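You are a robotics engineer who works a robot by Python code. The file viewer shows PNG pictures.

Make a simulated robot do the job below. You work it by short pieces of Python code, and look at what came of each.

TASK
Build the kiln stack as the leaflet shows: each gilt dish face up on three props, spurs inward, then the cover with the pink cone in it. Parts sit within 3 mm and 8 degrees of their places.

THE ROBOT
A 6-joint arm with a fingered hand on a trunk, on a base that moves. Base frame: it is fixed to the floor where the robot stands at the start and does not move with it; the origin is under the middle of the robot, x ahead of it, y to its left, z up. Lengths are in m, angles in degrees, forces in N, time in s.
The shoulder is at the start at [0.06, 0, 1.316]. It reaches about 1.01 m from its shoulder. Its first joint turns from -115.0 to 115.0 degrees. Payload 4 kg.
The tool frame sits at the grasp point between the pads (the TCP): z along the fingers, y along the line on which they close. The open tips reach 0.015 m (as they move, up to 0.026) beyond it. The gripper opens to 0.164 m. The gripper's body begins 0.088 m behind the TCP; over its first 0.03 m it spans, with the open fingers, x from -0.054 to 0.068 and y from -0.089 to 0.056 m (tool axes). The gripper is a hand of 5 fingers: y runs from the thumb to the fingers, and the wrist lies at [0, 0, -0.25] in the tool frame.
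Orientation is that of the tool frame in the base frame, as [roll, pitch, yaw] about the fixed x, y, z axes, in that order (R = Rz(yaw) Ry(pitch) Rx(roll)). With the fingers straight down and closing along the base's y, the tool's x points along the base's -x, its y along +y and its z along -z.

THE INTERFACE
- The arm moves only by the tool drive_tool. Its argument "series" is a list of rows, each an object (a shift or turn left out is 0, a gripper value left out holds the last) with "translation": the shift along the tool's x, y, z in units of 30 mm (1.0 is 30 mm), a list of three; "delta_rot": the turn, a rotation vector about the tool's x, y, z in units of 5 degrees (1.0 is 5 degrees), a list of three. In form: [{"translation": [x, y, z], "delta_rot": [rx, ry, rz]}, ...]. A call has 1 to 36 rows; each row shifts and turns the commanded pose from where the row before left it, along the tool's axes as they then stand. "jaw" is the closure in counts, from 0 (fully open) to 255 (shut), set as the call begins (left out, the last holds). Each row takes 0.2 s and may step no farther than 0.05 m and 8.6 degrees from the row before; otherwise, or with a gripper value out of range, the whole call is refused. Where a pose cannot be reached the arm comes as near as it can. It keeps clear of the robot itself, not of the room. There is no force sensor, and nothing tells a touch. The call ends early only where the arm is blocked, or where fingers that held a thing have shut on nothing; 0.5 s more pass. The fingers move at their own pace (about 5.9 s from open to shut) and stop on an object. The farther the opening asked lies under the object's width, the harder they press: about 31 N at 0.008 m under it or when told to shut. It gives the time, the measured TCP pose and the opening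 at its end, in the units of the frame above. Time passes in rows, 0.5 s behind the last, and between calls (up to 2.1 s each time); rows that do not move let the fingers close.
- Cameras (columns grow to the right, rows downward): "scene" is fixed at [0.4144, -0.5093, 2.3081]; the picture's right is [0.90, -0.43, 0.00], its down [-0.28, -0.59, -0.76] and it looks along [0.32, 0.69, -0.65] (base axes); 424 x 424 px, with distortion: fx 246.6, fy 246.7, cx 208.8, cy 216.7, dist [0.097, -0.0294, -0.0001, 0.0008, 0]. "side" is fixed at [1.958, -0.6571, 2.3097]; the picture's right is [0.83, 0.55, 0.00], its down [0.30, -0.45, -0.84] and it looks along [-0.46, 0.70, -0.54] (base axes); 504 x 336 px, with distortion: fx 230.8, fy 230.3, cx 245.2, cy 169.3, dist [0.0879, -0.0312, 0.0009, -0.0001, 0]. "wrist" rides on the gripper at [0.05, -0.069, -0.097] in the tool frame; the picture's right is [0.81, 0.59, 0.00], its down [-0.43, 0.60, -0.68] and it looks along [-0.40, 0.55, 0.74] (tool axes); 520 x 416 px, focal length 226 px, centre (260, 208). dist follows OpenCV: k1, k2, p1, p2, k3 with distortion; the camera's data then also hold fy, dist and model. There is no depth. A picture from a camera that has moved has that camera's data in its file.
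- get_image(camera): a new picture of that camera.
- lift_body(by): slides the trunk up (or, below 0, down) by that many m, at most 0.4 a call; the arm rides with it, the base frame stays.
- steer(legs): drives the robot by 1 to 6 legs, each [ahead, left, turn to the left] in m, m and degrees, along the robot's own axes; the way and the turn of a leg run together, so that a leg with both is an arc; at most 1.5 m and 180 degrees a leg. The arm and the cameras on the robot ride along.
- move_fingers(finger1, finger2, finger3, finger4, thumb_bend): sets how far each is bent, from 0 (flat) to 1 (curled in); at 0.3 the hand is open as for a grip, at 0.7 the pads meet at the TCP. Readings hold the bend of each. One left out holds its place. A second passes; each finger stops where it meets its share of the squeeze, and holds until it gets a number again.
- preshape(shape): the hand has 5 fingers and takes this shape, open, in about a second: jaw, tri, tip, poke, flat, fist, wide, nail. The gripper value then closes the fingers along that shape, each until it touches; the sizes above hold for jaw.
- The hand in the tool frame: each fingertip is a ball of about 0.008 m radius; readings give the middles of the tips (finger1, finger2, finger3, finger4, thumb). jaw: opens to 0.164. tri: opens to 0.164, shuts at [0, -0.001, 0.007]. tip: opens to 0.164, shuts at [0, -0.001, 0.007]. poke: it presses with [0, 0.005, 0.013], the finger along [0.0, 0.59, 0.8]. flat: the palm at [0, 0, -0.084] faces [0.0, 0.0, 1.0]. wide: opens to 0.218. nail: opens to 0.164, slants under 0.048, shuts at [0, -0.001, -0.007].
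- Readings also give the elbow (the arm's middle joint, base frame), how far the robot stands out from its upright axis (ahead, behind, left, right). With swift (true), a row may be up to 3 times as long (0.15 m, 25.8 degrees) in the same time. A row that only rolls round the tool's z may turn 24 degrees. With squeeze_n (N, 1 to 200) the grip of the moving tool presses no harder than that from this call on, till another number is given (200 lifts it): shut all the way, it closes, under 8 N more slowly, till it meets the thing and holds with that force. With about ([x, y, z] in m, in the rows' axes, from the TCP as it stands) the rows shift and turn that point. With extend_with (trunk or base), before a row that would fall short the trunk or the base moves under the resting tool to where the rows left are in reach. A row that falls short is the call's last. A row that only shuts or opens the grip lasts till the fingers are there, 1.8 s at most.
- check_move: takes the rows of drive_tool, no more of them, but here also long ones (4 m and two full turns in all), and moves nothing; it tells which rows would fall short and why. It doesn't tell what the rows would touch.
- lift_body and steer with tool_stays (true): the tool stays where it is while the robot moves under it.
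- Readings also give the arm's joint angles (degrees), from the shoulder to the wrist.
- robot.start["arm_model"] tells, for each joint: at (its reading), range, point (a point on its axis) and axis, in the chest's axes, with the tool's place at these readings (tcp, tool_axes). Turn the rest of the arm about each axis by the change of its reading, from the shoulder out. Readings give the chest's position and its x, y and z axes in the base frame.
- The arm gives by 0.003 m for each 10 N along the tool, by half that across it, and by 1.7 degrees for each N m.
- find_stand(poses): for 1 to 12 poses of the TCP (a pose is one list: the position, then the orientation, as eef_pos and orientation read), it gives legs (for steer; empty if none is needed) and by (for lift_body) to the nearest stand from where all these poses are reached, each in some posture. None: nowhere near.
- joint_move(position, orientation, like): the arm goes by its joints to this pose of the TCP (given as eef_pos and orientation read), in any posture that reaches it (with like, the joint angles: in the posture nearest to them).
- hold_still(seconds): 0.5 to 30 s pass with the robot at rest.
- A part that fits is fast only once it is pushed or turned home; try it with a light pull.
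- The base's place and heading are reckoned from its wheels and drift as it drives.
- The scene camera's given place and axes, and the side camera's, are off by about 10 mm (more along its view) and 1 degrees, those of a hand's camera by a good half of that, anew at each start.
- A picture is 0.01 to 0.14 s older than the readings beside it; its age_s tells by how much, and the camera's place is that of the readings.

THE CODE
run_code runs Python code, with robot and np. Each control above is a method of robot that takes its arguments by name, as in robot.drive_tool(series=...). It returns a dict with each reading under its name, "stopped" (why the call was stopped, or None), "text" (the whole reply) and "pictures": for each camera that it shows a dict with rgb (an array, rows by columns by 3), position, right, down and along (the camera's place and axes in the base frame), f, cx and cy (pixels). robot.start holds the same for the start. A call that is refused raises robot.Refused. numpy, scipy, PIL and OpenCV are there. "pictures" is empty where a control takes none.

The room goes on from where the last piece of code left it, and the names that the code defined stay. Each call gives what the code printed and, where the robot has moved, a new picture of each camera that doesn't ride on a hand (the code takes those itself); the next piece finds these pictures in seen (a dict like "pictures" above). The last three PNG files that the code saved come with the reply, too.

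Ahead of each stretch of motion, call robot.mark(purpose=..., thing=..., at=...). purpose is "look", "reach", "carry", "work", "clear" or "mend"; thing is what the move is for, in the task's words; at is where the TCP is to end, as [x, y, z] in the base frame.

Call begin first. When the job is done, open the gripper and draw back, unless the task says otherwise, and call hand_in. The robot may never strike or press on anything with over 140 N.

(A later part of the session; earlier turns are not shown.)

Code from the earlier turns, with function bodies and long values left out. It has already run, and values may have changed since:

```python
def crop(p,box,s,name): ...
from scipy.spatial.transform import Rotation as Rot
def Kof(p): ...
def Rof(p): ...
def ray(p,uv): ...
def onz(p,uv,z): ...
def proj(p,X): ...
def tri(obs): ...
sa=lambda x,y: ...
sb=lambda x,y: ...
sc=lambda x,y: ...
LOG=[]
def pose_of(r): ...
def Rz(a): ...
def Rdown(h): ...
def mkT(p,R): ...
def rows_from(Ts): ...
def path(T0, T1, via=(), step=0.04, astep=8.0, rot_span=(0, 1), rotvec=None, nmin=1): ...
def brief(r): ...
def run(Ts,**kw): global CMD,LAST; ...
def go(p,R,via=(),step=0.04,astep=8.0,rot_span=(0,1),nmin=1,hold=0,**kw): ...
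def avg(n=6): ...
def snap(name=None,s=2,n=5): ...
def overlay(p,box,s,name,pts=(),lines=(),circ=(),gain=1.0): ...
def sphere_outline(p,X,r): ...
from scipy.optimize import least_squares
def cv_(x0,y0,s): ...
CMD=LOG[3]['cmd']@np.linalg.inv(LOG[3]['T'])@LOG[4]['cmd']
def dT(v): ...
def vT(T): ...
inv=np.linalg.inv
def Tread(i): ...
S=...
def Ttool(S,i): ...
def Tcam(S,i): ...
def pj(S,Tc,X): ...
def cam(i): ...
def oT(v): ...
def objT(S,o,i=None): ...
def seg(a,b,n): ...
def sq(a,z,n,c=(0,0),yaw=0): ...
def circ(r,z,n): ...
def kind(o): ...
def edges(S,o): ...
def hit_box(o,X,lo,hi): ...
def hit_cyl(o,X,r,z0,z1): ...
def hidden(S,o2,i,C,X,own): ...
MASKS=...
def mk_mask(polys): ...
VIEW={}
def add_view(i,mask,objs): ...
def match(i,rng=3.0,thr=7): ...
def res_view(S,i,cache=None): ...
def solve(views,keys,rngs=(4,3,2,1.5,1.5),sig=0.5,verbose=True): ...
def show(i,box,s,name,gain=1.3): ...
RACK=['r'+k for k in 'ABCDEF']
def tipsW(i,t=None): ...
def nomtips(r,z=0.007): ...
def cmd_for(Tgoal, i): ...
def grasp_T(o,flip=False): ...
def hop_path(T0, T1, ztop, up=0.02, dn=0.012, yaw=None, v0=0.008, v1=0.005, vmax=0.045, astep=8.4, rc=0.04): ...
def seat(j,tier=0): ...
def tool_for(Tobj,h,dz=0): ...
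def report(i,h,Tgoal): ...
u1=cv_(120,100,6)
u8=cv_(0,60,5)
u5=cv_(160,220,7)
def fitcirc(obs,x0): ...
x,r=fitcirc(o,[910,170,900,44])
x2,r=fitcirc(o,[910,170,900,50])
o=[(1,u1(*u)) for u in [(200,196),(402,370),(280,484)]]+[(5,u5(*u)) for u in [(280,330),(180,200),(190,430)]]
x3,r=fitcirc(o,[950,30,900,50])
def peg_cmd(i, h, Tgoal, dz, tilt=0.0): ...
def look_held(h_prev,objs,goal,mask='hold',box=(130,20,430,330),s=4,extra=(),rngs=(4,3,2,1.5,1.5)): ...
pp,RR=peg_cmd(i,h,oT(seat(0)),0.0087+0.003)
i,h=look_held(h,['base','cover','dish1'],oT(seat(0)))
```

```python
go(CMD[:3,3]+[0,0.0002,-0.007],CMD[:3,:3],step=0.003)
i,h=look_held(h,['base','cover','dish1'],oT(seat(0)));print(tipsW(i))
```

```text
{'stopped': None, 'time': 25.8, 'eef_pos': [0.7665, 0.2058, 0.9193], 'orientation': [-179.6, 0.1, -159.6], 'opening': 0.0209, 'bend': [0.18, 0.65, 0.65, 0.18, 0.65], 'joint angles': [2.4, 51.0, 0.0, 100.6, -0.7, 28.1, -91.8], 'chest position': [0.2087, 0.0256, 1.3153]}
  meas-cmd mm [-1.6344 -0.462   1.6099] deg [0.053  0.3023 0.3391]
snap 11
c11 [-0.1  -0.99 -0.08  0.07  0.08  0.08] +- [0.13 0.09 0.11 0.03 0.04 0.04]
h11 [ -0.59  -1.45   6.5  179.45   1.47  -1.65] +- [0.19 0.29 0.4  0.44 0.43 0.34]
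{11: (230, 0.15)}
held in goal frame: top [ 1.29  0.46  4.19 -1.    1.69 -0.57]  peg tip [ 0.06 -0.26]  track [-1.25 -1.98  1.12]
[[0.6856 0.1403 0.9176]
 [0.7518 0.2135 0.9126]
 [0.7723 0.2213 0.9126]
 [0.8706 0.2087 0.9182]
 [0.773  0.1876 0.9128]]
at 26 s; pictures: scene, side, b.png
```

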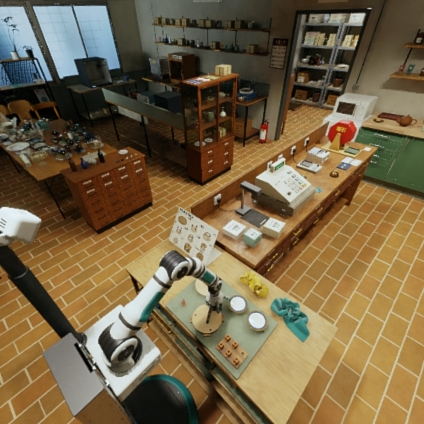

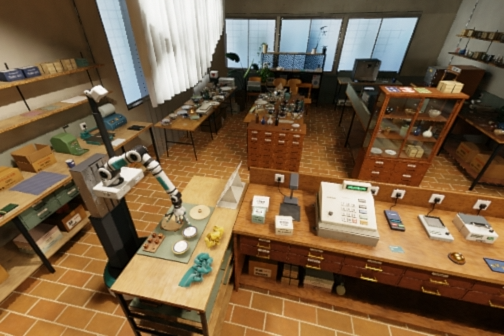

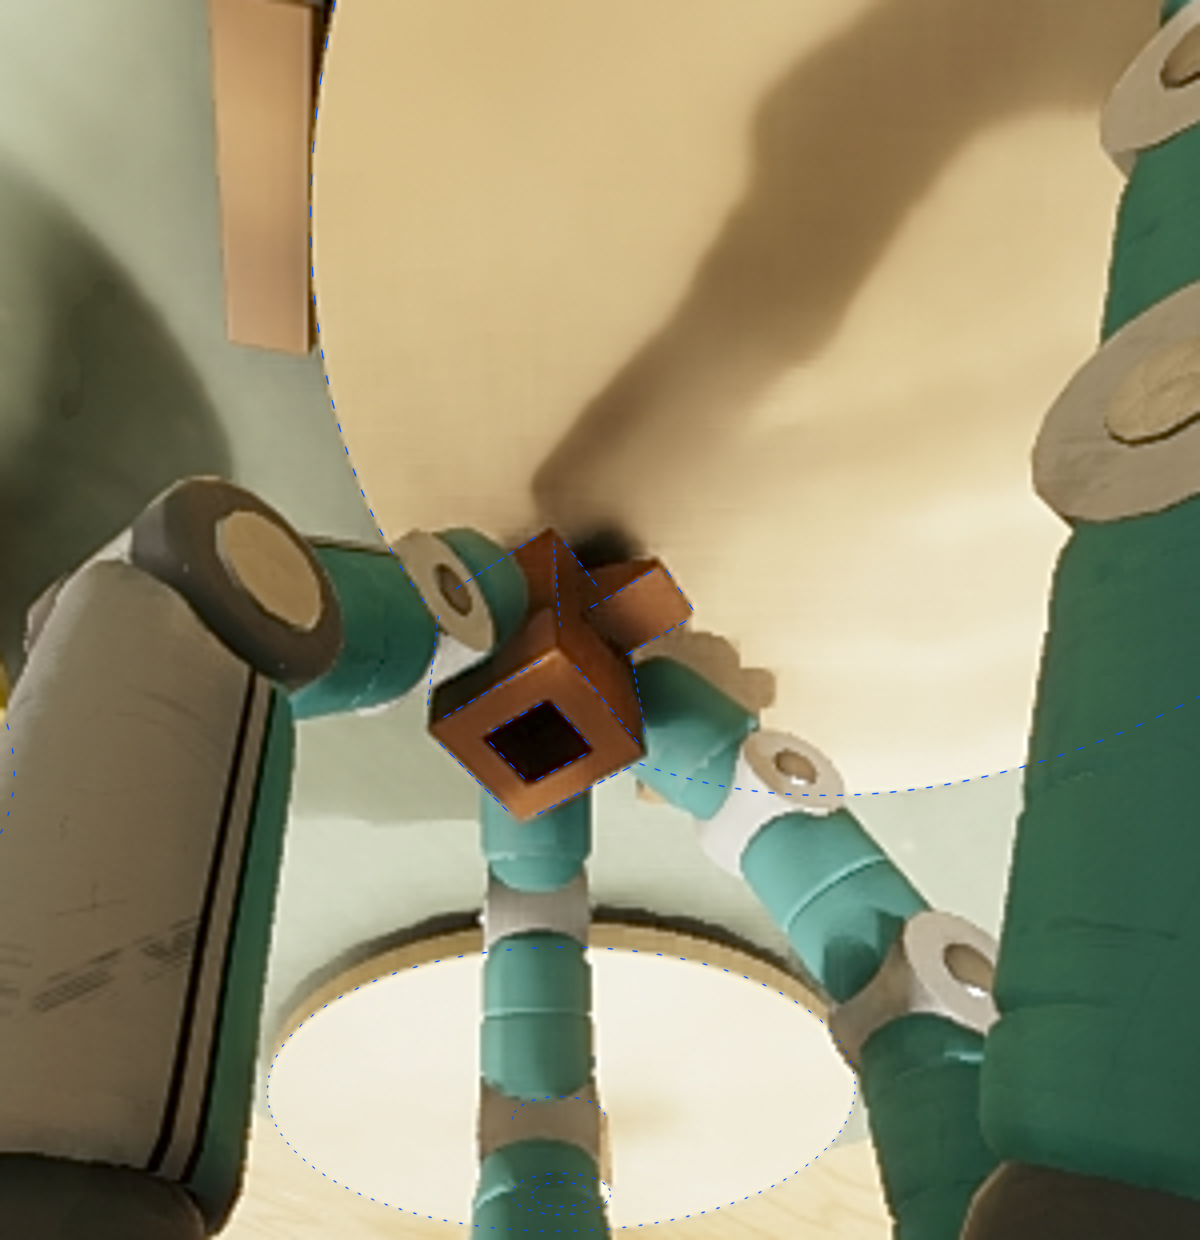

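```python
robot.mark(purpose='work',thing='prop',at=(CMD[:3,3]-[0,0,0.005]).tolist())
LAST=robot.move_fingers(finger1=0,finger4=0);brief(LAST);print(LAST['fingertips'])
if LAST['bend'][3]<0.05:
    d=oT(seat(0))[:3,:3]@[-0.001,-0.0003,-0.0062]
    go(CMD[:3,3]+d,CMD[:3,:3],via=[CMD[:3,3]+d*[1,1,.2]],step=0.003)
i,h=look_held(h,['base','cover','dish1'],oT(seat(0)));print(tipsW(i))
```

```text
{'stopped': None, 'time': 26.7, 'eef_pos': [0.7664, 0.2057, 0.9193], 'orientation': [-179.6, 0.1, -159.6], 'opening': 0.0912, 'bend': [0.13, 0.65, 0.65, 0.12, 0.65], 'joint angles': [2.4, 51.0, 0.0, 100.6, -0.7, 28.1, -91.8], 'chest position': [0.2087, 0.0256, 1.3153]}
[[0.1039, -0.0336, -0.0026], [0.011, 0.0139, 0.0061], [-0.011, 0.0141, 0.0061], [-0.1046, -0.0335, -0.0038], [0.0001, -0.0177, 0.0062]]
snap 12
c12 [-0.08 -1.1   0.54  0.05  0.08  0.08] +- [0.14 0.1  0.15 0.03 0.05 0.04]
h12 [ -0.35  -1.1    6.21 180.11   1.26  -1.36] +- [0.21 0.31 0.42 0.5  0.47 0.38]
{12: (221, 0.15)}
held in goal frame: top [ 1.18  0.29  3.23 -0.81  1.41  0.09]  peg tip [ 0.16 -0.29]  track [-1.3  -2.2   0.46]
[[0.681  0.1365 0.9209]
 [0.7517 0.2132 0.9119]
 [0.7723 0.2211 0.9119]
 [0.8765 0.209  0.9223]
 [0.7729 0.1874 0.9121]]
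at 27 s; pictures: scene, side, b.png
```

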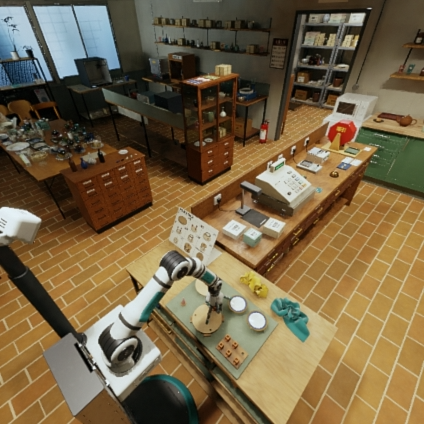

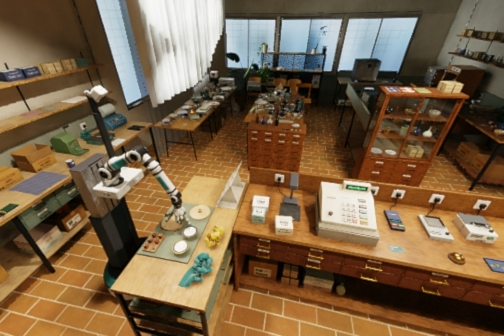

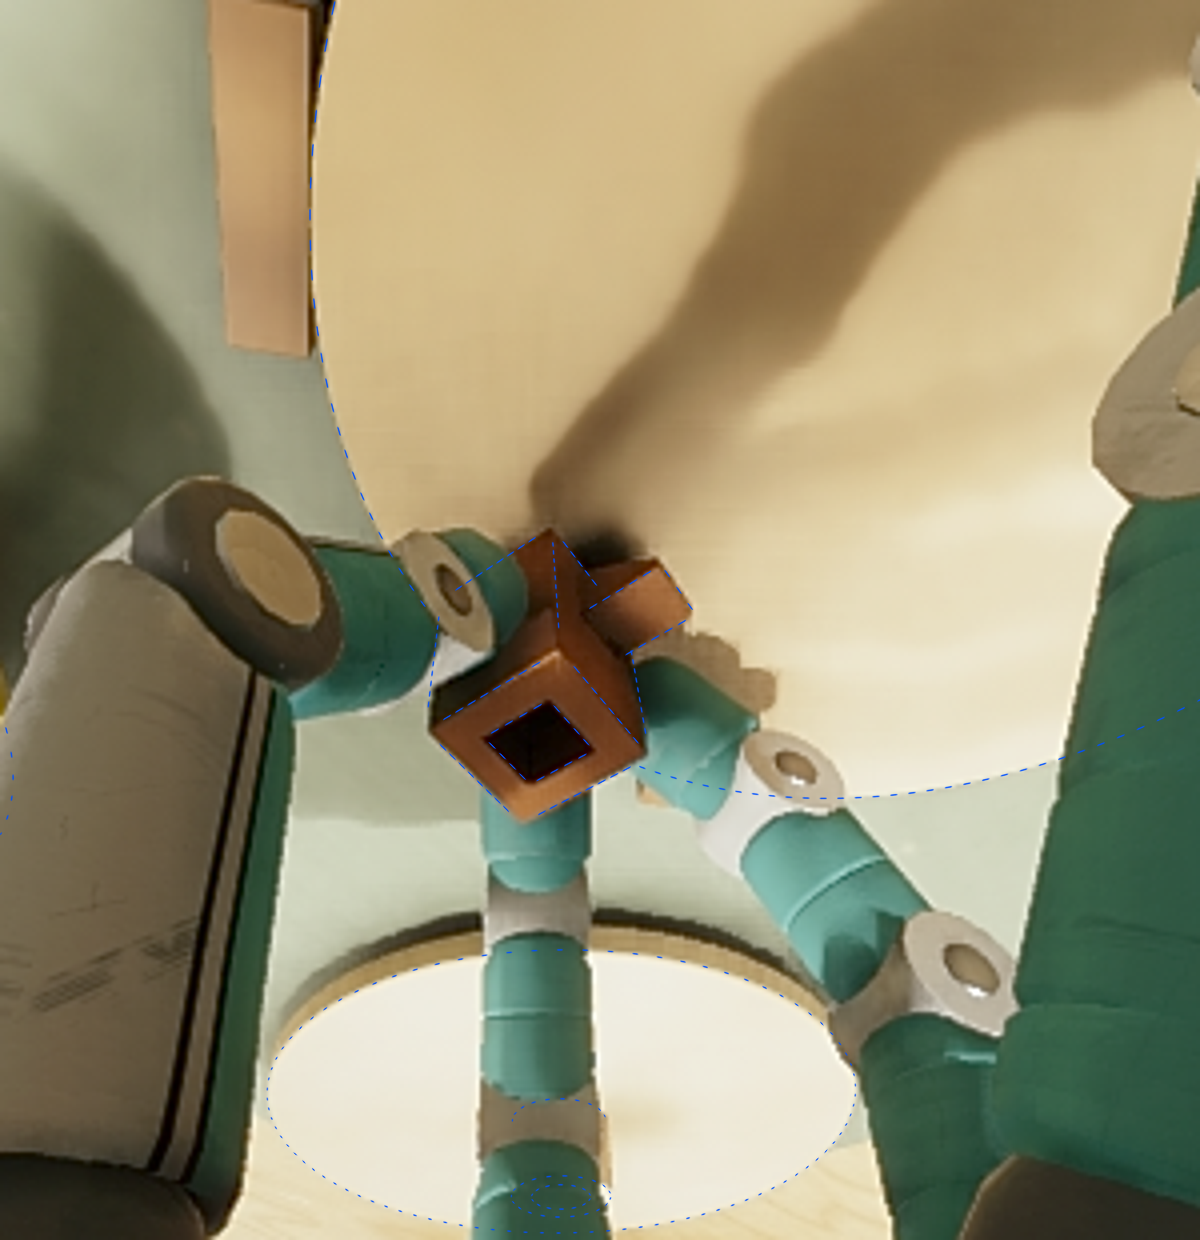

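```python
print(LAST['text'])
d=oT(seat(0))[:3,:3]@[-0.001,-0.0003,-0.0048]
go(CMD[:3,3]+d,CMD[:3,:3],via=[CMD[:3,3]+d*[1,1,.2]],step=0.003)
i,h=look_held(h,['base','cover','dish1'],oT(seat(0)));print(tipsW(i))
```

```text
time: 26.7
eef_pos: [0.7664, 0.2057, 0.9193]
orientation: [-179.6, 0.1, -159.6]
opening: 0.0912
shape: fingers
bend: [0.13, 0.65, 0.65, 0.12, 0.65]
fingertips: [[0.1039, -0.0336, -0.0026], [0.011, 0.0139, 0.0061], [-0.011, 0.0141, 0.0061], [-0.1046, -0.0335, -0.0038], [0.0001, -0.0177, 0.0062]]
joint angles: [2.4, 51.0, 0.0, 100.6, -0.7, 28.1, -91.8]
elbow: [0.5497, 0.1351, 1.5082]
trunk travel left (down, up): [-0.844, 0.146]
robot x, y, heading: [0.2102, 0.0233, 20.3]
stands out: [0.706, 0.35, 0.308, 0.308]
chest position: [0.2087, 0.0256, 1.3153]
chest axes: [[0.938, 0.3466, -0.002], [-0.3466, 0.938, -0.0008], [0.0016, 0.0014, 1.0]]
{'stopped': None, 'time': 27.4, 'eef_pos': [0.767, 0.2055, 0.9149], 'orientation': [-179.6, 0.0, -159.6], 'opening': 0.0925, 'bend': [0.12, 0.65, 0.65, 0.12, 0.65], 'joint angles': [2.4, 51.7, 0.0, 99.9, -0.7, 28.2, -91.7], 'chest position': [0.2085, 0.0255, 1.3153]}
  meas-cmd mm [-1.9678 -1.3908  2.0099] deg [0.0184 0.3961 0.339 ]
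snap 13
c13 [ 0.19 -0.6  -0.29  0.04  0.1   0.06] +- [0.14 0.1  0.15 0.03 0.05 0.04]
h13 [ -0.31  -1.08   6.33 180.11   1.02  -0.79] +- [0.2  0.3  0.4  0.44 0.43 0.37]
{13: (226, 0.15)}
held in goal frame: top [ 0.27 -0.29  0.69 -0.56  0.76  0.07]  peg tip [-0.28 -0.7 ]  track [-1.53 -1.99  2.6 ]
[[0.6794 0.1369 0.9198]
 [0.7523 0.2141 0.9093]
 [0.7724 0.2232 0.9094]
 [0.8772 0.2098 0.9195]
 [0.7741 0.1874 0.9089]]
at 27 s; pictures: scene, side, b.png
```

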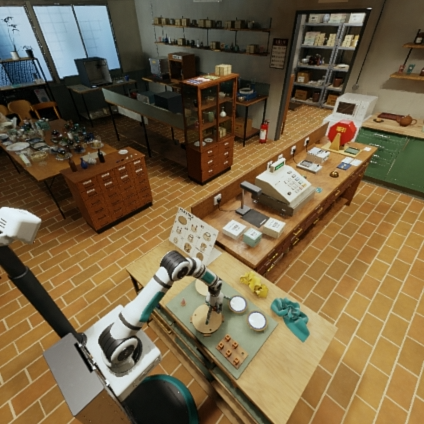

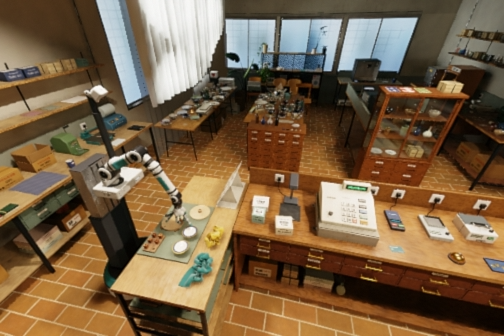

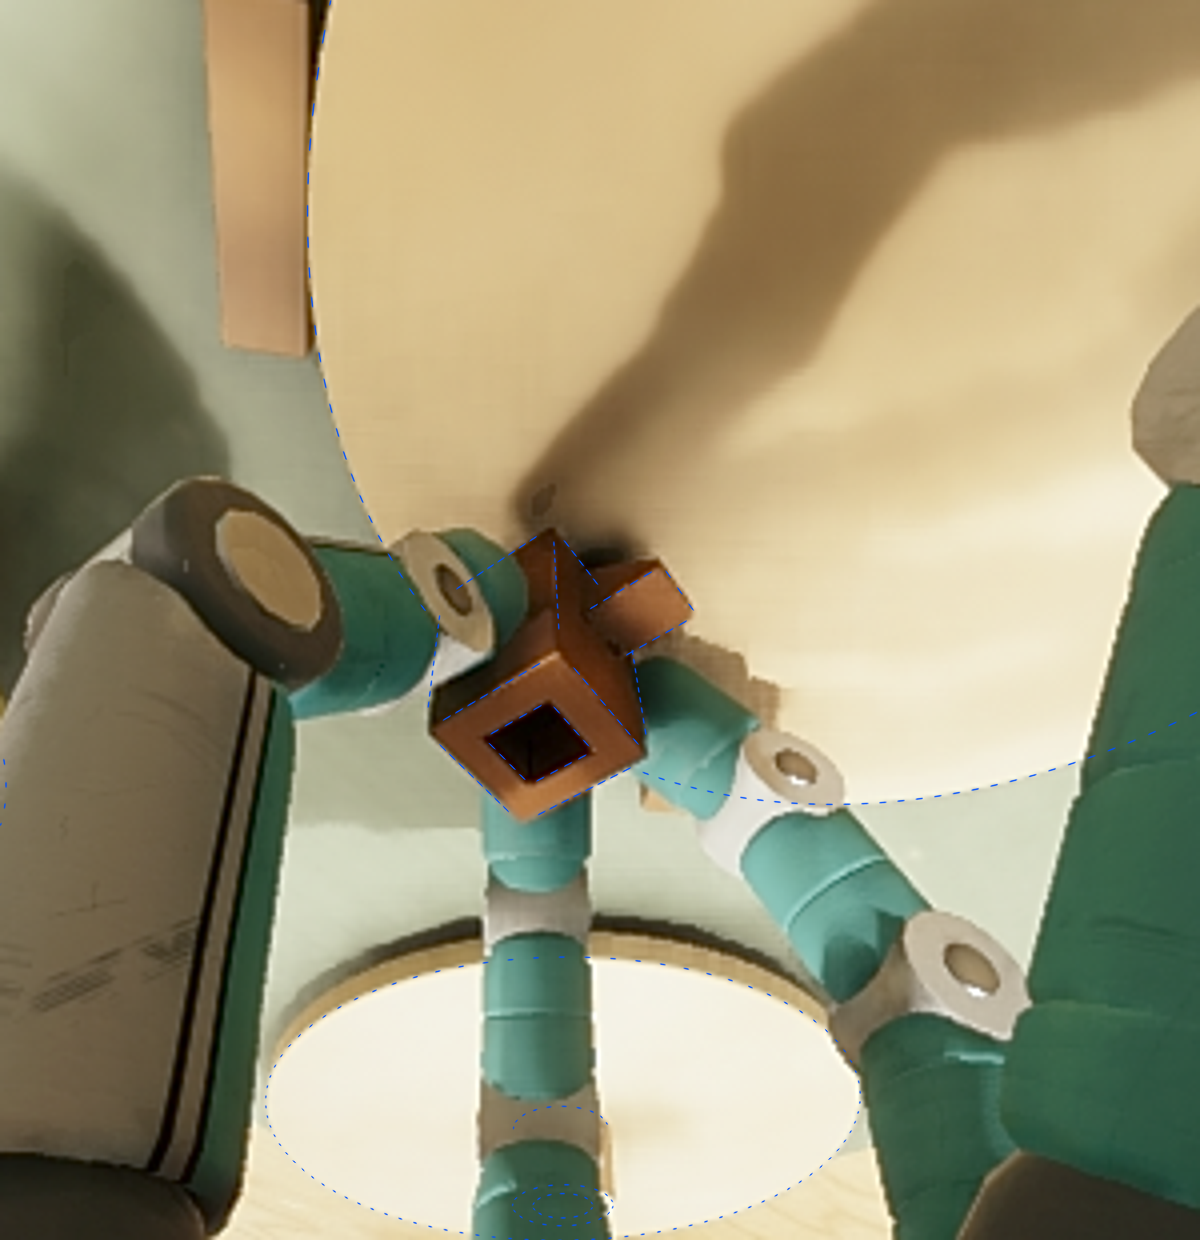

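```python
robot.mark(purpose='clear',thing='prop',at=(CMD[:3,3]+[0,0,0.045]).tolist())
LAST=robot.move_fingers(finger2=0.59,finger3=0.59,thumb_bend=0.59);brief(LAST);print(LAST['fingertips'])
go(CMD[:3,3]+[-0.001,-0.012,0.05],Rdown(20),via=[CMD[:3,3]+[0,0,0.04]]*2,step=0.02)
S['p0']=np.r_[seat(0),0,0]
def look(objs,mask,keys=(),box=(130,0,430,330),s=3.5,name='b.png',rngs=(4,3,2,1.5,1.5)):
    snap();i=len(LOG)-1;add_view(i,mask,objs);solve([i],['c%d'%i]+list(keys),rngs=rngs);show(i,box,s,name,gain=1.3);return i
i=look(['p0','base','cover','dish1'],'pre',['p0']);print(seat(0),LAST['shape'])
```

```text
{'stopped': None, 'time': 28.6, 'eef_pos': [0.7672, 0.2071, 0.9147], 'orientation': [-179.6, 0.0, -159.6], 'opening': 0.0958, 'bend': [0.09, 0.59, 0.59, 0.12, 0.59], 'joint angles': [2.3, 51.7, 0.0, 100.0, -0.7, 28.1, -91.7], 'chest position': [0.2086, 0.0256, 1.3153]}
[[0.1095, -0.0362, -0.0092], [0.018, 0.0244, 0.0066], [-0.0182, 0.0244, 0.0058], [-0.1046, -0.0335, -0.0038], [0.0, -0.0315, 0.0072]]
{'stopped': None, 'time': 30.0, 'eef_pos': [0.7673, 0.1952, 0.9654], 'orientation': [-179.9, 0.0, -160.2], 'opening': 0.0958, 'bend': [0.09, 0.59, 0.59, 0.0, 0.59], 'joint angles': [3.7, 44.9, 0.0, 102.9, -0.1, 32.2, -93.2], 'chest position': [0.2086, 0.0253, 1.3153]}
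  meas-cmd mm [-0.6678  0.3092  2.5099] deg [-0.094 -0.034 -0.2  ]
snap 14
c14 [-0.51 -0.6   1.89  0.08  0.16 -0.06] +- [0.09 0.08 0.11 0.03 0.04 0.03]
p0 [768.32 204.4  920.86 202.02  -0.96   0.6 ] +- [0.14 0.42 0.68 0.4  0.45 0.4 ]
{14: (298, 0.11)}
[767.8646 203.6422 921.1361 200.335 ] fingers
at 30 s; pictures: scene, side, b.png
```

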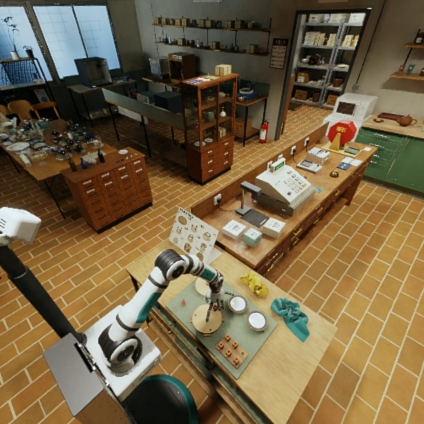

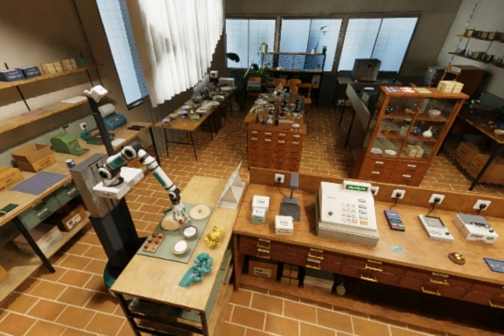

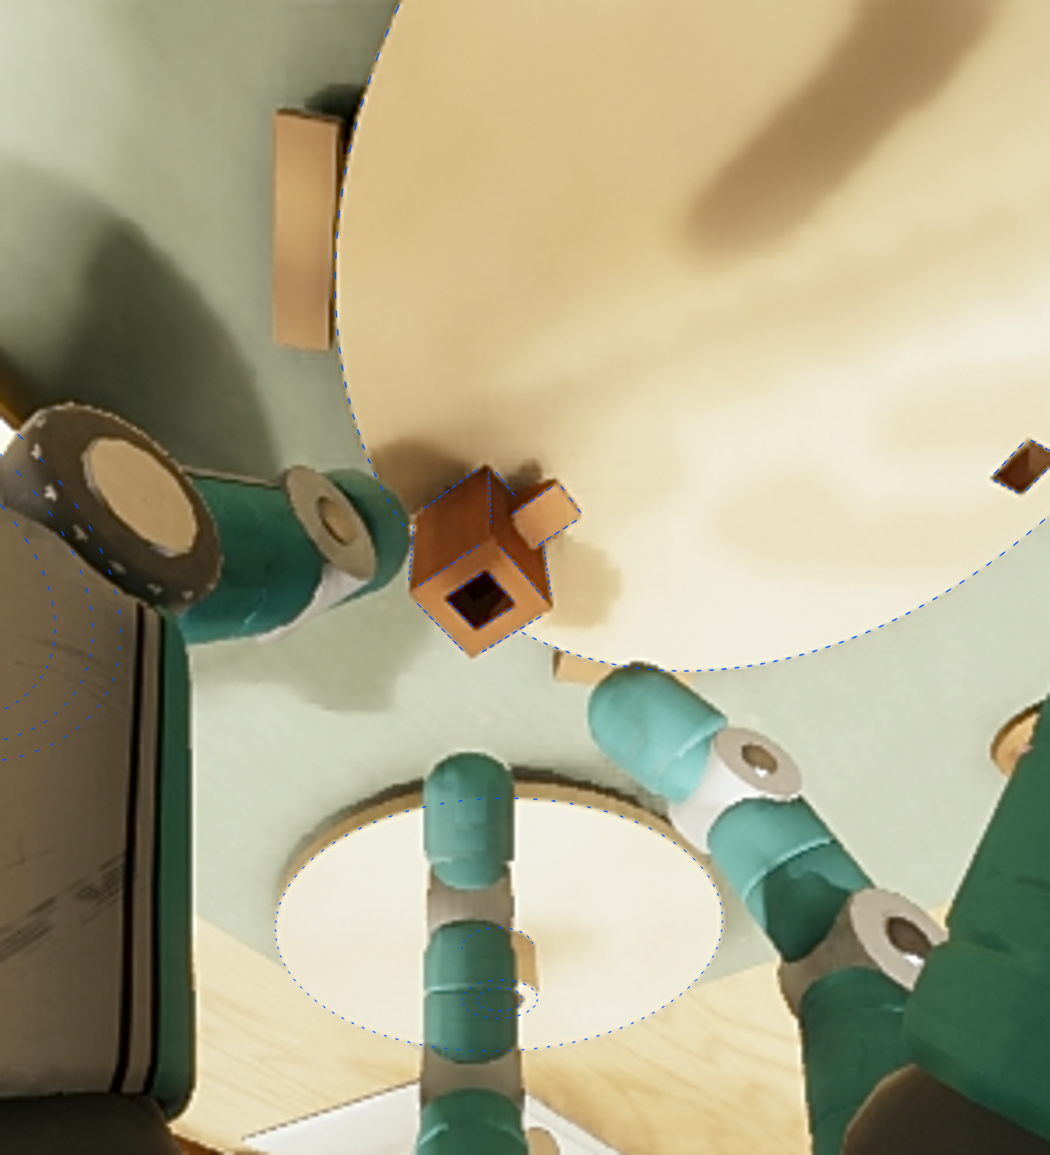

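```python
def grasp_T(o,flip=False):
    v=S[o];R=Rdown(v[2]-180-(180 if flip else 0));return mkT(np.array([v[0],v[1],S['ztop'][0]-3.5])/1000+R[:,1]*0.0004,R)
G=grasp_T('rB')
robot.mark(purpose='reach',thing='prop',at=G[:3,3].tolist())
pp=G[:3,3]+[0.001,0.001,0.032]
go(pp,G[:3,:3],via=[[0.74,-0.07,0.975],[pp[0],pp[1],0.975]],step=0.045,jaw=185)
print(LAST['shape'],LAST['fingertips'])
S['dish1b']=S['dish1'].copy()
i=look(RACK[1:]+['p0','base','cover','dish1b','dish2'],'pre',['dish1b'],box=(100,0,430,370),s=3);print(S['dish1'])
print('tool in goal frame',vT(inv(G)@Ttool(S,i)))
```

```text
{'stopped': None, 'time': 32.8, 'eef_pos': [0.7358, -0.0966, 0.9483], 'orientation': [-179.9, 0.2, -160.6], 'opening': 0.0453, 'bend': [0.0, 0.59, 0.59, 0.0, 0.59], 'joint angles': [36.9, 44.0, 0.0, 108.9, 0.2, 26.8, -126.2], 'chest position': [0.2098, 0.0227, 1.316]}
  meas-cmd mm [-0.9344 -0.6554  1.4855] deg [-0.0277 -0.2219 -0.0802]
tri [[0.1131, -0.0356, -0.0113], [0.018, 0.024, 0.0064], [-0.0182, 0.0244, 0.0058], [-0.1121, -0.036, -0.0106], [0.0, -0.0315, 0.0072]]
snap 15
c15 [-0.36 -1.28 -0.63  0.04  0.09 -0.02] +- [0.1  0.12 0.21 0.04 0.07 0.03]
dish1b [904.76 164.03 907.37] +- [0.88 2.2  0.92]
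{15: (539, 0.17)}
[906.252  167.0091 906.6705]
tool in goal frame [ -1.3721  -1.6346 -34.5981   0.1383  -0.1116   0.1078]
at 33 s; pictures: scene, side, b.png
```

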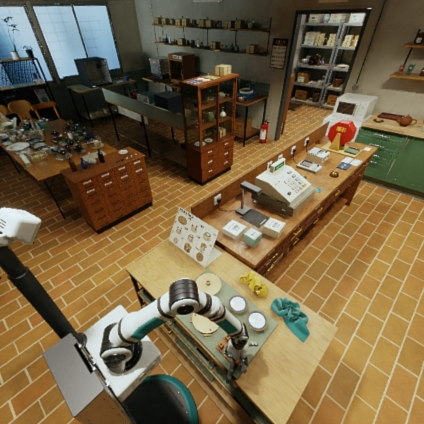

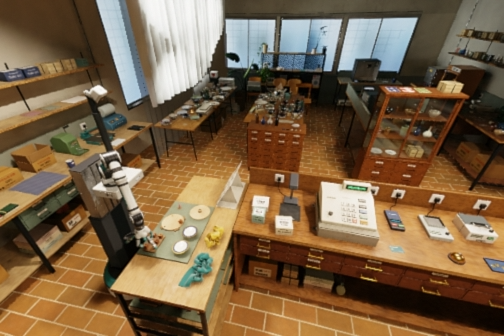

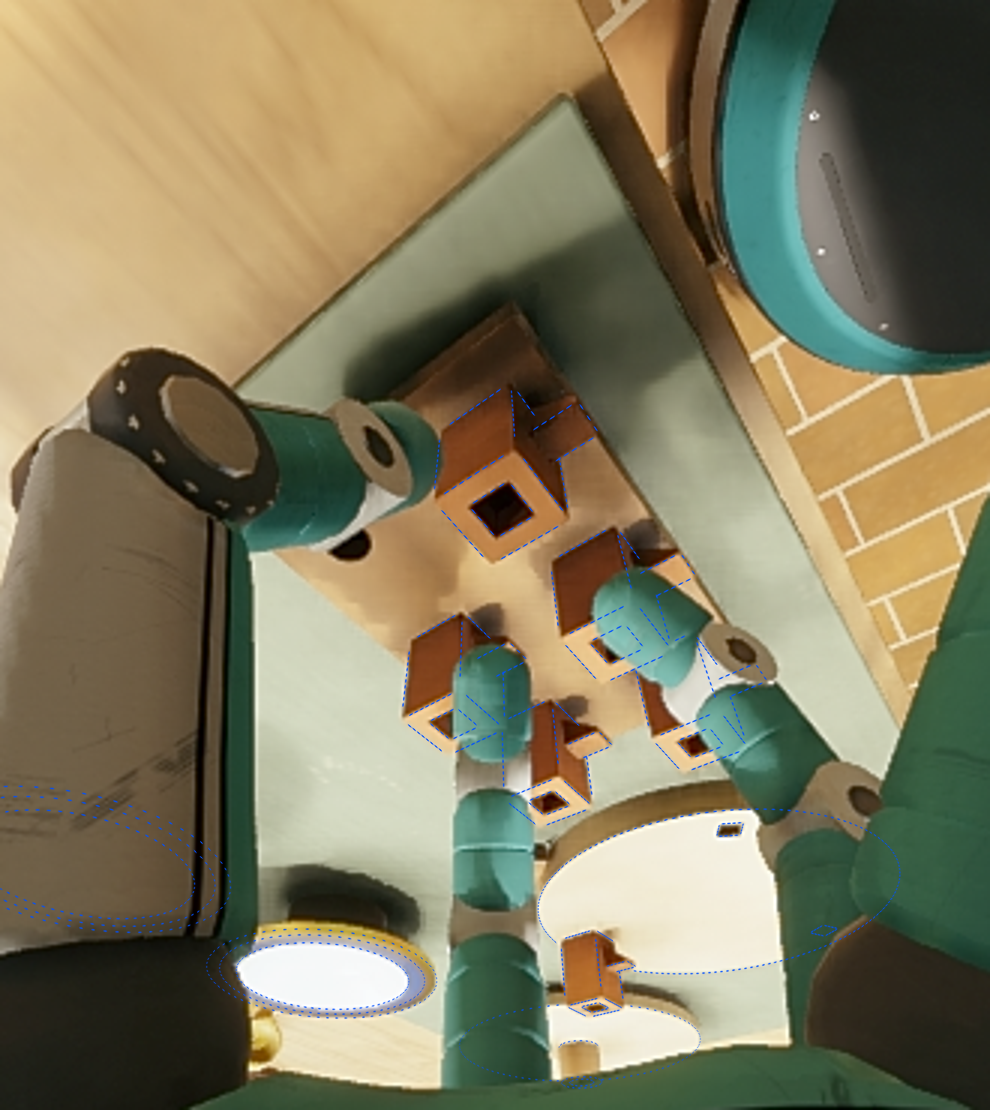

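```python
pp,RR=cmd_for(G,i);pp=pp-G[:3,0]*0.0014
go(pp,CMD[:3,:3],via=[[pp[0],pp[1],0.94]],step=0.012)
def grab(o,G,others,flip=False):
    i=look([o]+others,'pre');e=vT(inv(G)@Ttool(S,i));print('tool in goal frame',e)
    assert np.linalg.norm(e[:3])<7
    pp,RR=cmd_for(G,i)
    if np.linalg.norm(e[:2])<0.7 and abs(e[2])<1.5: pp=CMD[:3,3]
    go(pp,CMD[:3,:3],jaw=255,squeeze_n=14,hold=3)
    h='h%d'%len(LOG);S[h]=np.array([0,-.4,3.5,0 if flip else 180,0,0.])
    i=look([h]+others,'hold',[h],box=(170,100,400,310),s=5);print('tool in goal frame',vT(inv(G)@Ttool(S,i)))
    return i,h
i,h=grab('rB',G,RACK[2:]+['p0','base','dish2'])
```

```text
{'stopped': None, 'time': 34.4, 'eef_pos': [0.736, -0.0949, 0.9131], 'orientation': [180.0, 0.2, -160.6], 'opening': 0.0453, 'bend': [0.0, 0.59, 0.59, 0.0, 0.59], 'joint angles': [36.8, 48.8, 0.0, 107.2, 0.3, 23.7, -126.2], 'chest position': [0.2099, 0.0226, 1.316]}
  meas-cmd mm [-0.2156 -0.5058  0.8836] deg [ 0.0666 -0.1886 -0.08  ]
snap 16
c16 [-0.64  0.07 -0.65  0.1   0.09  0.01] +- [0.06 0.1  0.12 0.03 0.04 0.03]
{16: (370, 0.17)}
tool in goal frame [-1.4993  0.9909  0.6712  0.1223 -0.0752  0.0978]
{'stopped': None, 'time': 35.7, 'eef_pos': [0.733, -0.0974, 0.9138], 'orientation': [180.0, 0.2, -160.6], 'opening': 0.0205, 'bend': [0.0, 0.64, 0.64, 0.0, 0.65], 'joint angles': [37.0, 48.6, 0.0, 107.5, 0.2, 23.6, -126.3], 'chest position': [0.2097, 0.0227, 1.316]}
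  meas-cmd mm [-2.1326 -1.5717  0.9124] deg [ 0.0666 -0.1886 -0.08  ]
snap 17
c17 [-1.27 -0.35 -1.08  0.12  0.06 -0.03] +- [0.09 0.18 0.16 0.03 0.04 0.04]
h17 [  0.72  -0.35   3.34 180.84  -0.35   0.57] +- [0.18 0.28 0.38 0.42 0.38 0.31]
{17: (354, 0.17)}
tool in goal frame [ 0.4764  0.0083 -0.3811  0.1769 -0.13    0.0461]
at 36 s; pictures: scene, side, b.png
```

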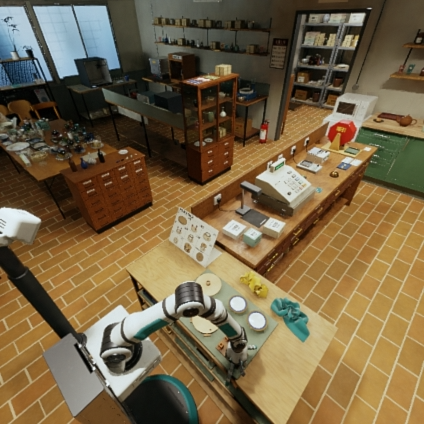

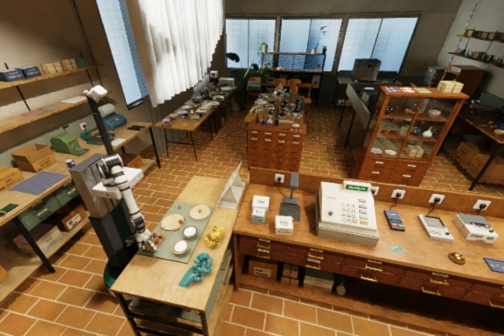

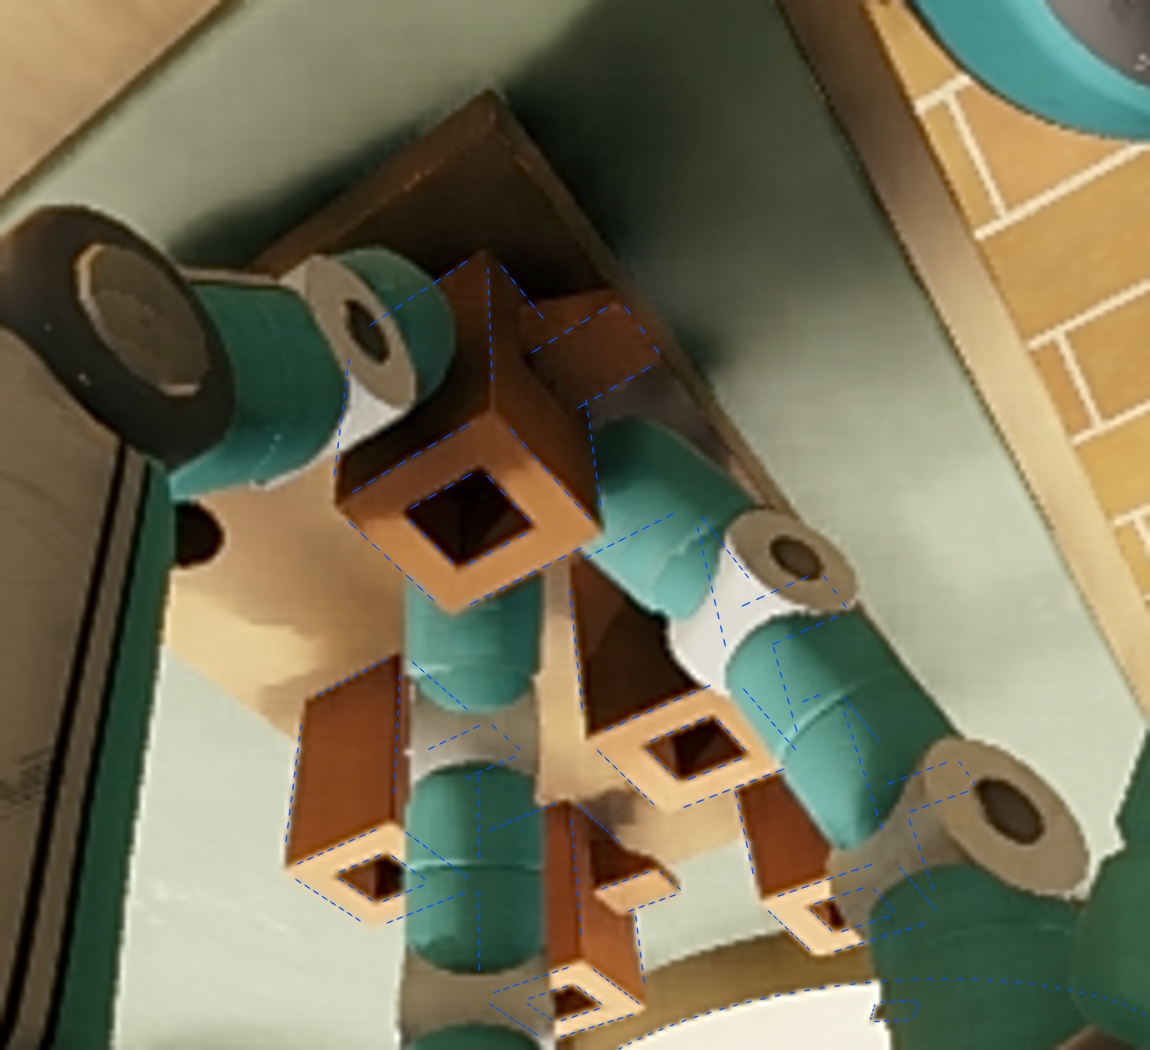

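```python
def carry(h,Tgoal,ztop,dz=0.0135,yaw=None,up=0.03):
    v=S[h].copy();v[4:]=0;v[0]*=0.5;S['htmp']=v
    G=tool_for(Tgoal,'htmp',dz)
    robot.mark(purpose='carry',thing='prop',at=tool_for(Tgoal,'htmp')[:3,3].tolist())
    Ts=hop_path(CMD,G,ztop,up=up,dn=0.015,rc=0.03,yaw=yaw);print(len(Ts))
    t=robot.check_move(series=rows_from(Ts))['text'];assert t.startswith('every row'),t
    run(Ts+[Ts[-1]])
goal=oT(seat(2))
carry(h,goal,0.982)
i,h=look_held(h,['base','p0','dish1','dish2']+RACK[2:],goal,box=(0,0,520,416),s=2.5)
```

```text
22
{'stopped': None, 'time': 40.8, 'eef_pos': [0.6872, 0.106, 0.9349], 'orientation': [-179.9, -0.2, 79.7], 'opening': 0.0224, 'bend': [0.27, 0.66, 0.66, 0.18, 0.64], 'joint angles': [12.2, 41.0, 0.0, 120.4, 0.9, 18.6, 17.6], 'chest position': [0.208, 0.0245, 1.3146]}
  meas-cmd mm [-1.1117 -1.495   3.5999] deg [0.2148 0.0622 0.2049]
snap 18
c18 [ 1.09 -1.51  0.89 -0.14 -0.17 -0.01] +- [0.15 0.12 0.15 0.04 0.04 0.03]
h18 [  1.24  -1.18   4.25 180.86   1.82   0.51] +- [0.18 0.26 0.36 0.37 0.36 0.32]
{18: (341, 0.21)}
held in goal frame: top [-0.23  3.06 17.17 -1.86 -0.5   0.25]  peg tip [0.13 1.72]  track [-2.08  1.    2.76]
at 41 s; pictures: scene, side, b.png
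```

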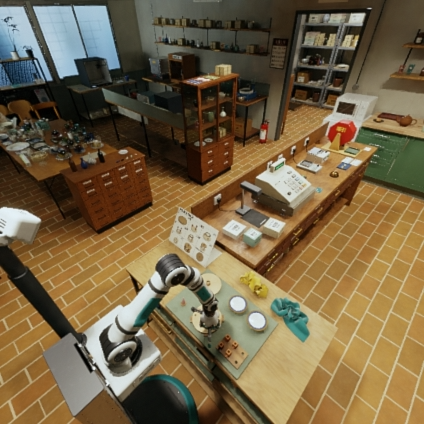

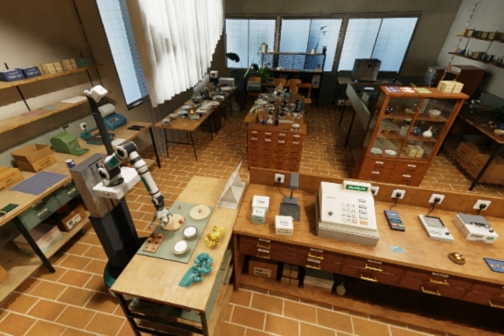

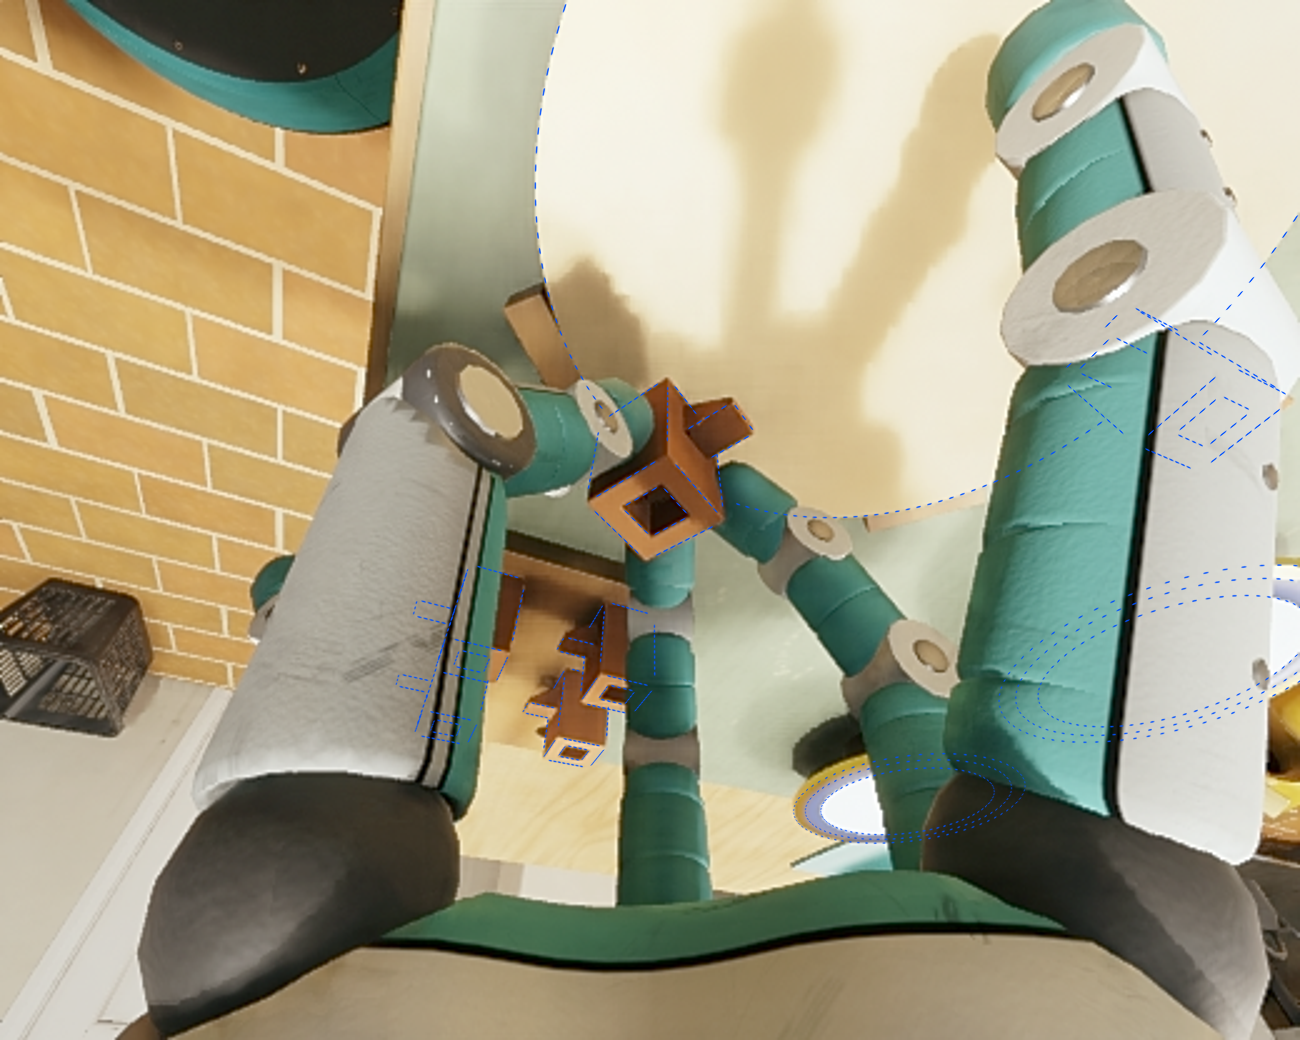

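```python
print(LAST['fingertips'])
MASKS['hold'][1]=[(735,620),(745,590),(783,310),(768,265),(795,205),(780,60),(820,0),(1000,0),(1040,290),(1040,720)]
add_view(18,'hold',VIEW[18]['objs'])
def gba(views,extra=()):
    hs=sorted({o for v in views for o in VIEW[v]['objs']})
    import io,contextlib
    b=io.StringIO()
    with contextlib.redirect_stdout(b): solve(views,['he','f','prop','based','coverd','dishd','ztop']+hs+['c%d'%v for v in views],rngs=(1.5,1.5))
    print('\n'.join(l for l in b.getvalue().split('\n')))
VIEW[15]['objs']=[o if o!='dish1b' else 'dish1' for o in VIEW[15]['objs']]
gba([1,3,4,5,6,7,8,13,14,15,16,17,18])
goal=oT(seat(2));report(i,h,goal)
```

```text
[[0.0908, -0.0288, 0.005], [0.01, 0.0131, 0.006], [-0.0119, 0.0143, 0.0061], [-0.0984, -0.0318, 0.001], [0.0008, -0.0189, 0.0065]]
he [-3.59  1.39  0.51  0.34  0.09 -0.16] +- [0.48 0.71 0.96 0.05 0.08 0.08]
f [226.08] +- [0.21]
prop [10.86 33.39  5.39 13.41  4.89 16.16] +- [0.02 0.1  0.02 0.06 0.04 0.07]
based [87.97 72.36  5.04] +- [0.15 0.15 0.06]
coverd [87.69 14.19  8.43 22.28] +- [0.19 0.18 0.2  0.19]
dishd [60.02 53.73 45.09  0.09  0.14] +- [0.11 0.11 0.09 0.06 0.06]
ztop [918.76] +- [1.09]
base [699.59 177.91 888.51  20.33] +- [0.5  0.51 1.09 0.12]
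cover [807.83 385.2  887.24] +- [0.71 0.72 1.12]
dish1 [905.92 166.35 907.28] +- [0.52 0.53 1.1 ]
dish2 [950.87  28.99 907.84] +- [0.54 0.57 1.1 ]
h13 [ -0.58  -2.19   7.02 180.12   0.9   -0.69] +- [0.48 0.55 1.13 0.45 0.44 0.36]
h17 [  0.39  -1.56   4.07 180.83  -0.28   0.58] +- [0.48 0.54 1.13 0.44 0.38 0.32]
h18 [  0.96  -2.3    4.88 180.89   1.82   0.55] +- [0.48 0.54 1.12 0.39 0.36 0.32]
hA [  0.07  -1.8    6.78 180.     1.16   0.49] +- [0.48 0.55 1.13 0.47 0.41 0.35]
hA0 [ -0.21  -1.42   6.16 180.38   0.04   0.46] +- [0.48 0.54 1.12 0.52 0.39 0.45]
p0 [767.8  203.41 922.11 202.    -0.28   0.26] +- [0.51 0.52 1.1  0.4  0.4  0.3 ]
rA [786.99 -78.97 200.69] +- [0.52 0.54 0.25]
rB [735.57 -98.06 199.97] +- [0.54 0.56 0.18]
rC [768.83 -30.52 200.39] +- [0.48 0.51 0.26]
rD [717.47 -49.4  199.91] +- [0.51 0.54 0.23]
rE [750.83  18.04 199.92] +- [0.46 0.49 0.24]
rF [699.42  -0.85 199.87] +- [0.49 0.53 0.34]
c1 [-0.06  0.66 -0.34 -0.01  0.01  0.02] +- [0.4  0.39 0.51 0.06 0.06 0.04]
c3 [-0.25  0.23 -0.51 -0.18 -0.05  0.01] +- [0.55 0.55 0.38 0.06 0.06 0.05]
c4 [-0.11  0.09  0.81  0.04 -0.04  0.03] +- [0.32 0.32 0.3  0.05 0.05 0.04]
c5 [ 0.22  0.31  0.03 -0.    0.04 -0.06] +- [0.34 0.33 0.28 0.04 0.05 0.04]
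c6 [ 0.76 -0.7  -0.53  0.02 -0.02 -0.03] +- [0.33 0.33 0.28 0.05 0.05 0.04]
c7 [ 0.29 -0.17  0.27  0.04 -0.05 -0.01] +- [0.34 0.33 0.29 0.05 0.05 0.05]
c8 [-0.29 -0.4  -0.04  0.   -0.04 -0.  ] +- [0.42 0.41 0.29 0.05 0.05 0.05]
c13 [ 0.5   0.06 -0.35 -0.01  0.04  0.06] +- [0.43 0.41 0.31 0.05 0.06 0.05]
c14 [-0.14 -0.    1.79  0.04  0.1  -0.05] +- [0.4  0.4  0.29 0.05 0.06 0.05]
c15 [-0.08 -0.86 -0.48  0.    0.03 -0.02] +- [0.35 0.35 0.33 0.05 0.05 0.04]
c16 [-0.35  0.51 -0.46  0.05  0.06  0.01] +- [0.35 0.35 0.3  0.05 0.05 0.05]
c17 [-0.95  0.14 -0.84  0.05  0.03 -0.01] +- [0.36 0.38 0.31 0.05 0.06 0.05]
c18 [ 0.16 -0.75  0.66 -0.07 -0.1   0.02] +- [0.74 0.69 0.37 0.07 0.08 0.05]
{1: (1195, 0.14), 3: (360, 0.13), 4: (569, 0.12), 5: (758, 0.19), 6: (436, 0.17), 7: (417, 0.16), 8: (251, 0.13), 13: (227, 0.14), 14: (297, 0.11), 15: (546, 0.18), 16: (367, 0.16), 17: (357, 0.16), 18: (322, 0.18)}

held in goal frame: top [-0.19  3.07 17.26 -1.78 -0.62  0.27]  peg tip [0.26 1.78]  track [-1.5  -0.05  2.98]
at 41 s; pictures: none, as the robot has not moved
```

```python
def peg_err(i,h,goal):
    D=inv(goal)@objT(S,h,i);return (D@[0,0,-(S['prop'][1]+8)/1000,1])[:2]*1000,D[2,3]*1000
def insert(i,h,goal,objs):
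    for k in range(3):
        e,z=peg_err(i,h,goal)
        if np.abs(e).max()<0.8 and z<13.5: break
        pp,RR=peg_cmd(i,h,goal,min(z,10.8)/1000)
        if k>0 or abs(vT(inv(goal)@objT(S,h,i))[5])<0.8: RR=CMD[:3,:3]
        go(pp,RR,via=[[pp[0],pp[1],CMD[2,3]]],step=0.004)
        i,h=look_held(h,objs,goal)
    e,z=peg_err(i,h,goal)
    if np.abs(e).max()>=0.9: print('NOT ALIGNED');return i,h
    pp,RR=peg_cmd(i,h,goal,-0.002)
    top=(inv(goal)@objT(S,h,i))[:2,3]-e/1000
    end=pp-goal[:3,:2]@top*0.6
    go(end,CMD[:3,:3],via=[[pp[0],pp[1],CMD[2,3]],[pp[0],pp[1],CMD[2,3]-0.002],[pp[0],pp[1],CMD[2,3]-0.005]],step=0.003)
    return look_held(h,objs,goal)
objs=['base','p0','dish1','dish2']+RACK[2:]
i,h=insert(i,h,goal,objs)
```

```text
{'stopped': None, 'time': 41.7, 'eef_pos': [0.69, 0.1062, 0.9272], 'orientation': [-179.9, -0.2, 79.7], 'opening': 0.0224, 'bend': [0.27, 0.66, 0.66, 0.18, 0.64], 'joint angles': [12.2, 42.3, 0.0, 119.5, 0.9, 18.1, 17.5], 'chest position': [0.208, 0.0245, 1.3146]}
  meas-cmd mm [-0.0946 -0.7477  2.3831] deg [0.2148 0.0622 0.2049]
snap 19
c19 [ 0.09 -0.02  0.38 -0.07 -0.08  0.01] +- [0.21 0.17 0.25 0.05 0.07 0.03]
h19 [  0.74  -2.61   5.34 180.74   1.63   0.51] +- [0.18 0.26 0.36 0.37 0.35 0.31]
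{19: (315, 0.16)}
held in goal frame: top [-0.18  0.49 10.81 -1.56 -0.6   0.08]  peg tip [ 0.26 -0.63]  track [-0.48 -0.2   2.56]
{'stopped': None, 'time': 43.2, 'eef_pos': [0.69, 0.106, 0.918], 'orientation': [-179.9, -0.2, 79.7], 'opening': 0.0227, 'bend': [0.27, 0.66, 0.66, 0.18, 0.64], 'joint angles': [12.2, 44.1, 0.0, 118.7, 1.0, 17.2, 17.4], 'chest position': [0.2075, 0.0243, 1.3148]}
  meas-cmd mm [-0.1928 -0.9547  6.0092] deg [0.2148 0.0622 0.2049]
snap 20
c20 [ 0.57 -0.05  0.25 -0.11 -0.08  0.05] +- [0.22 0.17 0.25 0.05 0.07 0.03]
h20 [  0.66  -2.12   5.56 181.31   0.48   0.23] +- [0.18 0.26 0.36 0.38 0.38 0.35]
{20: (296, 0.16)}
held in goal frame: top [-0.19 -0.31  0.45 -0.44 -0.39  0.66]  peg tip [ 0.09 -0.63]  track [-0.29 -0.34  4.8 ]
at 43 s; pictures: scene, side, b.png
```

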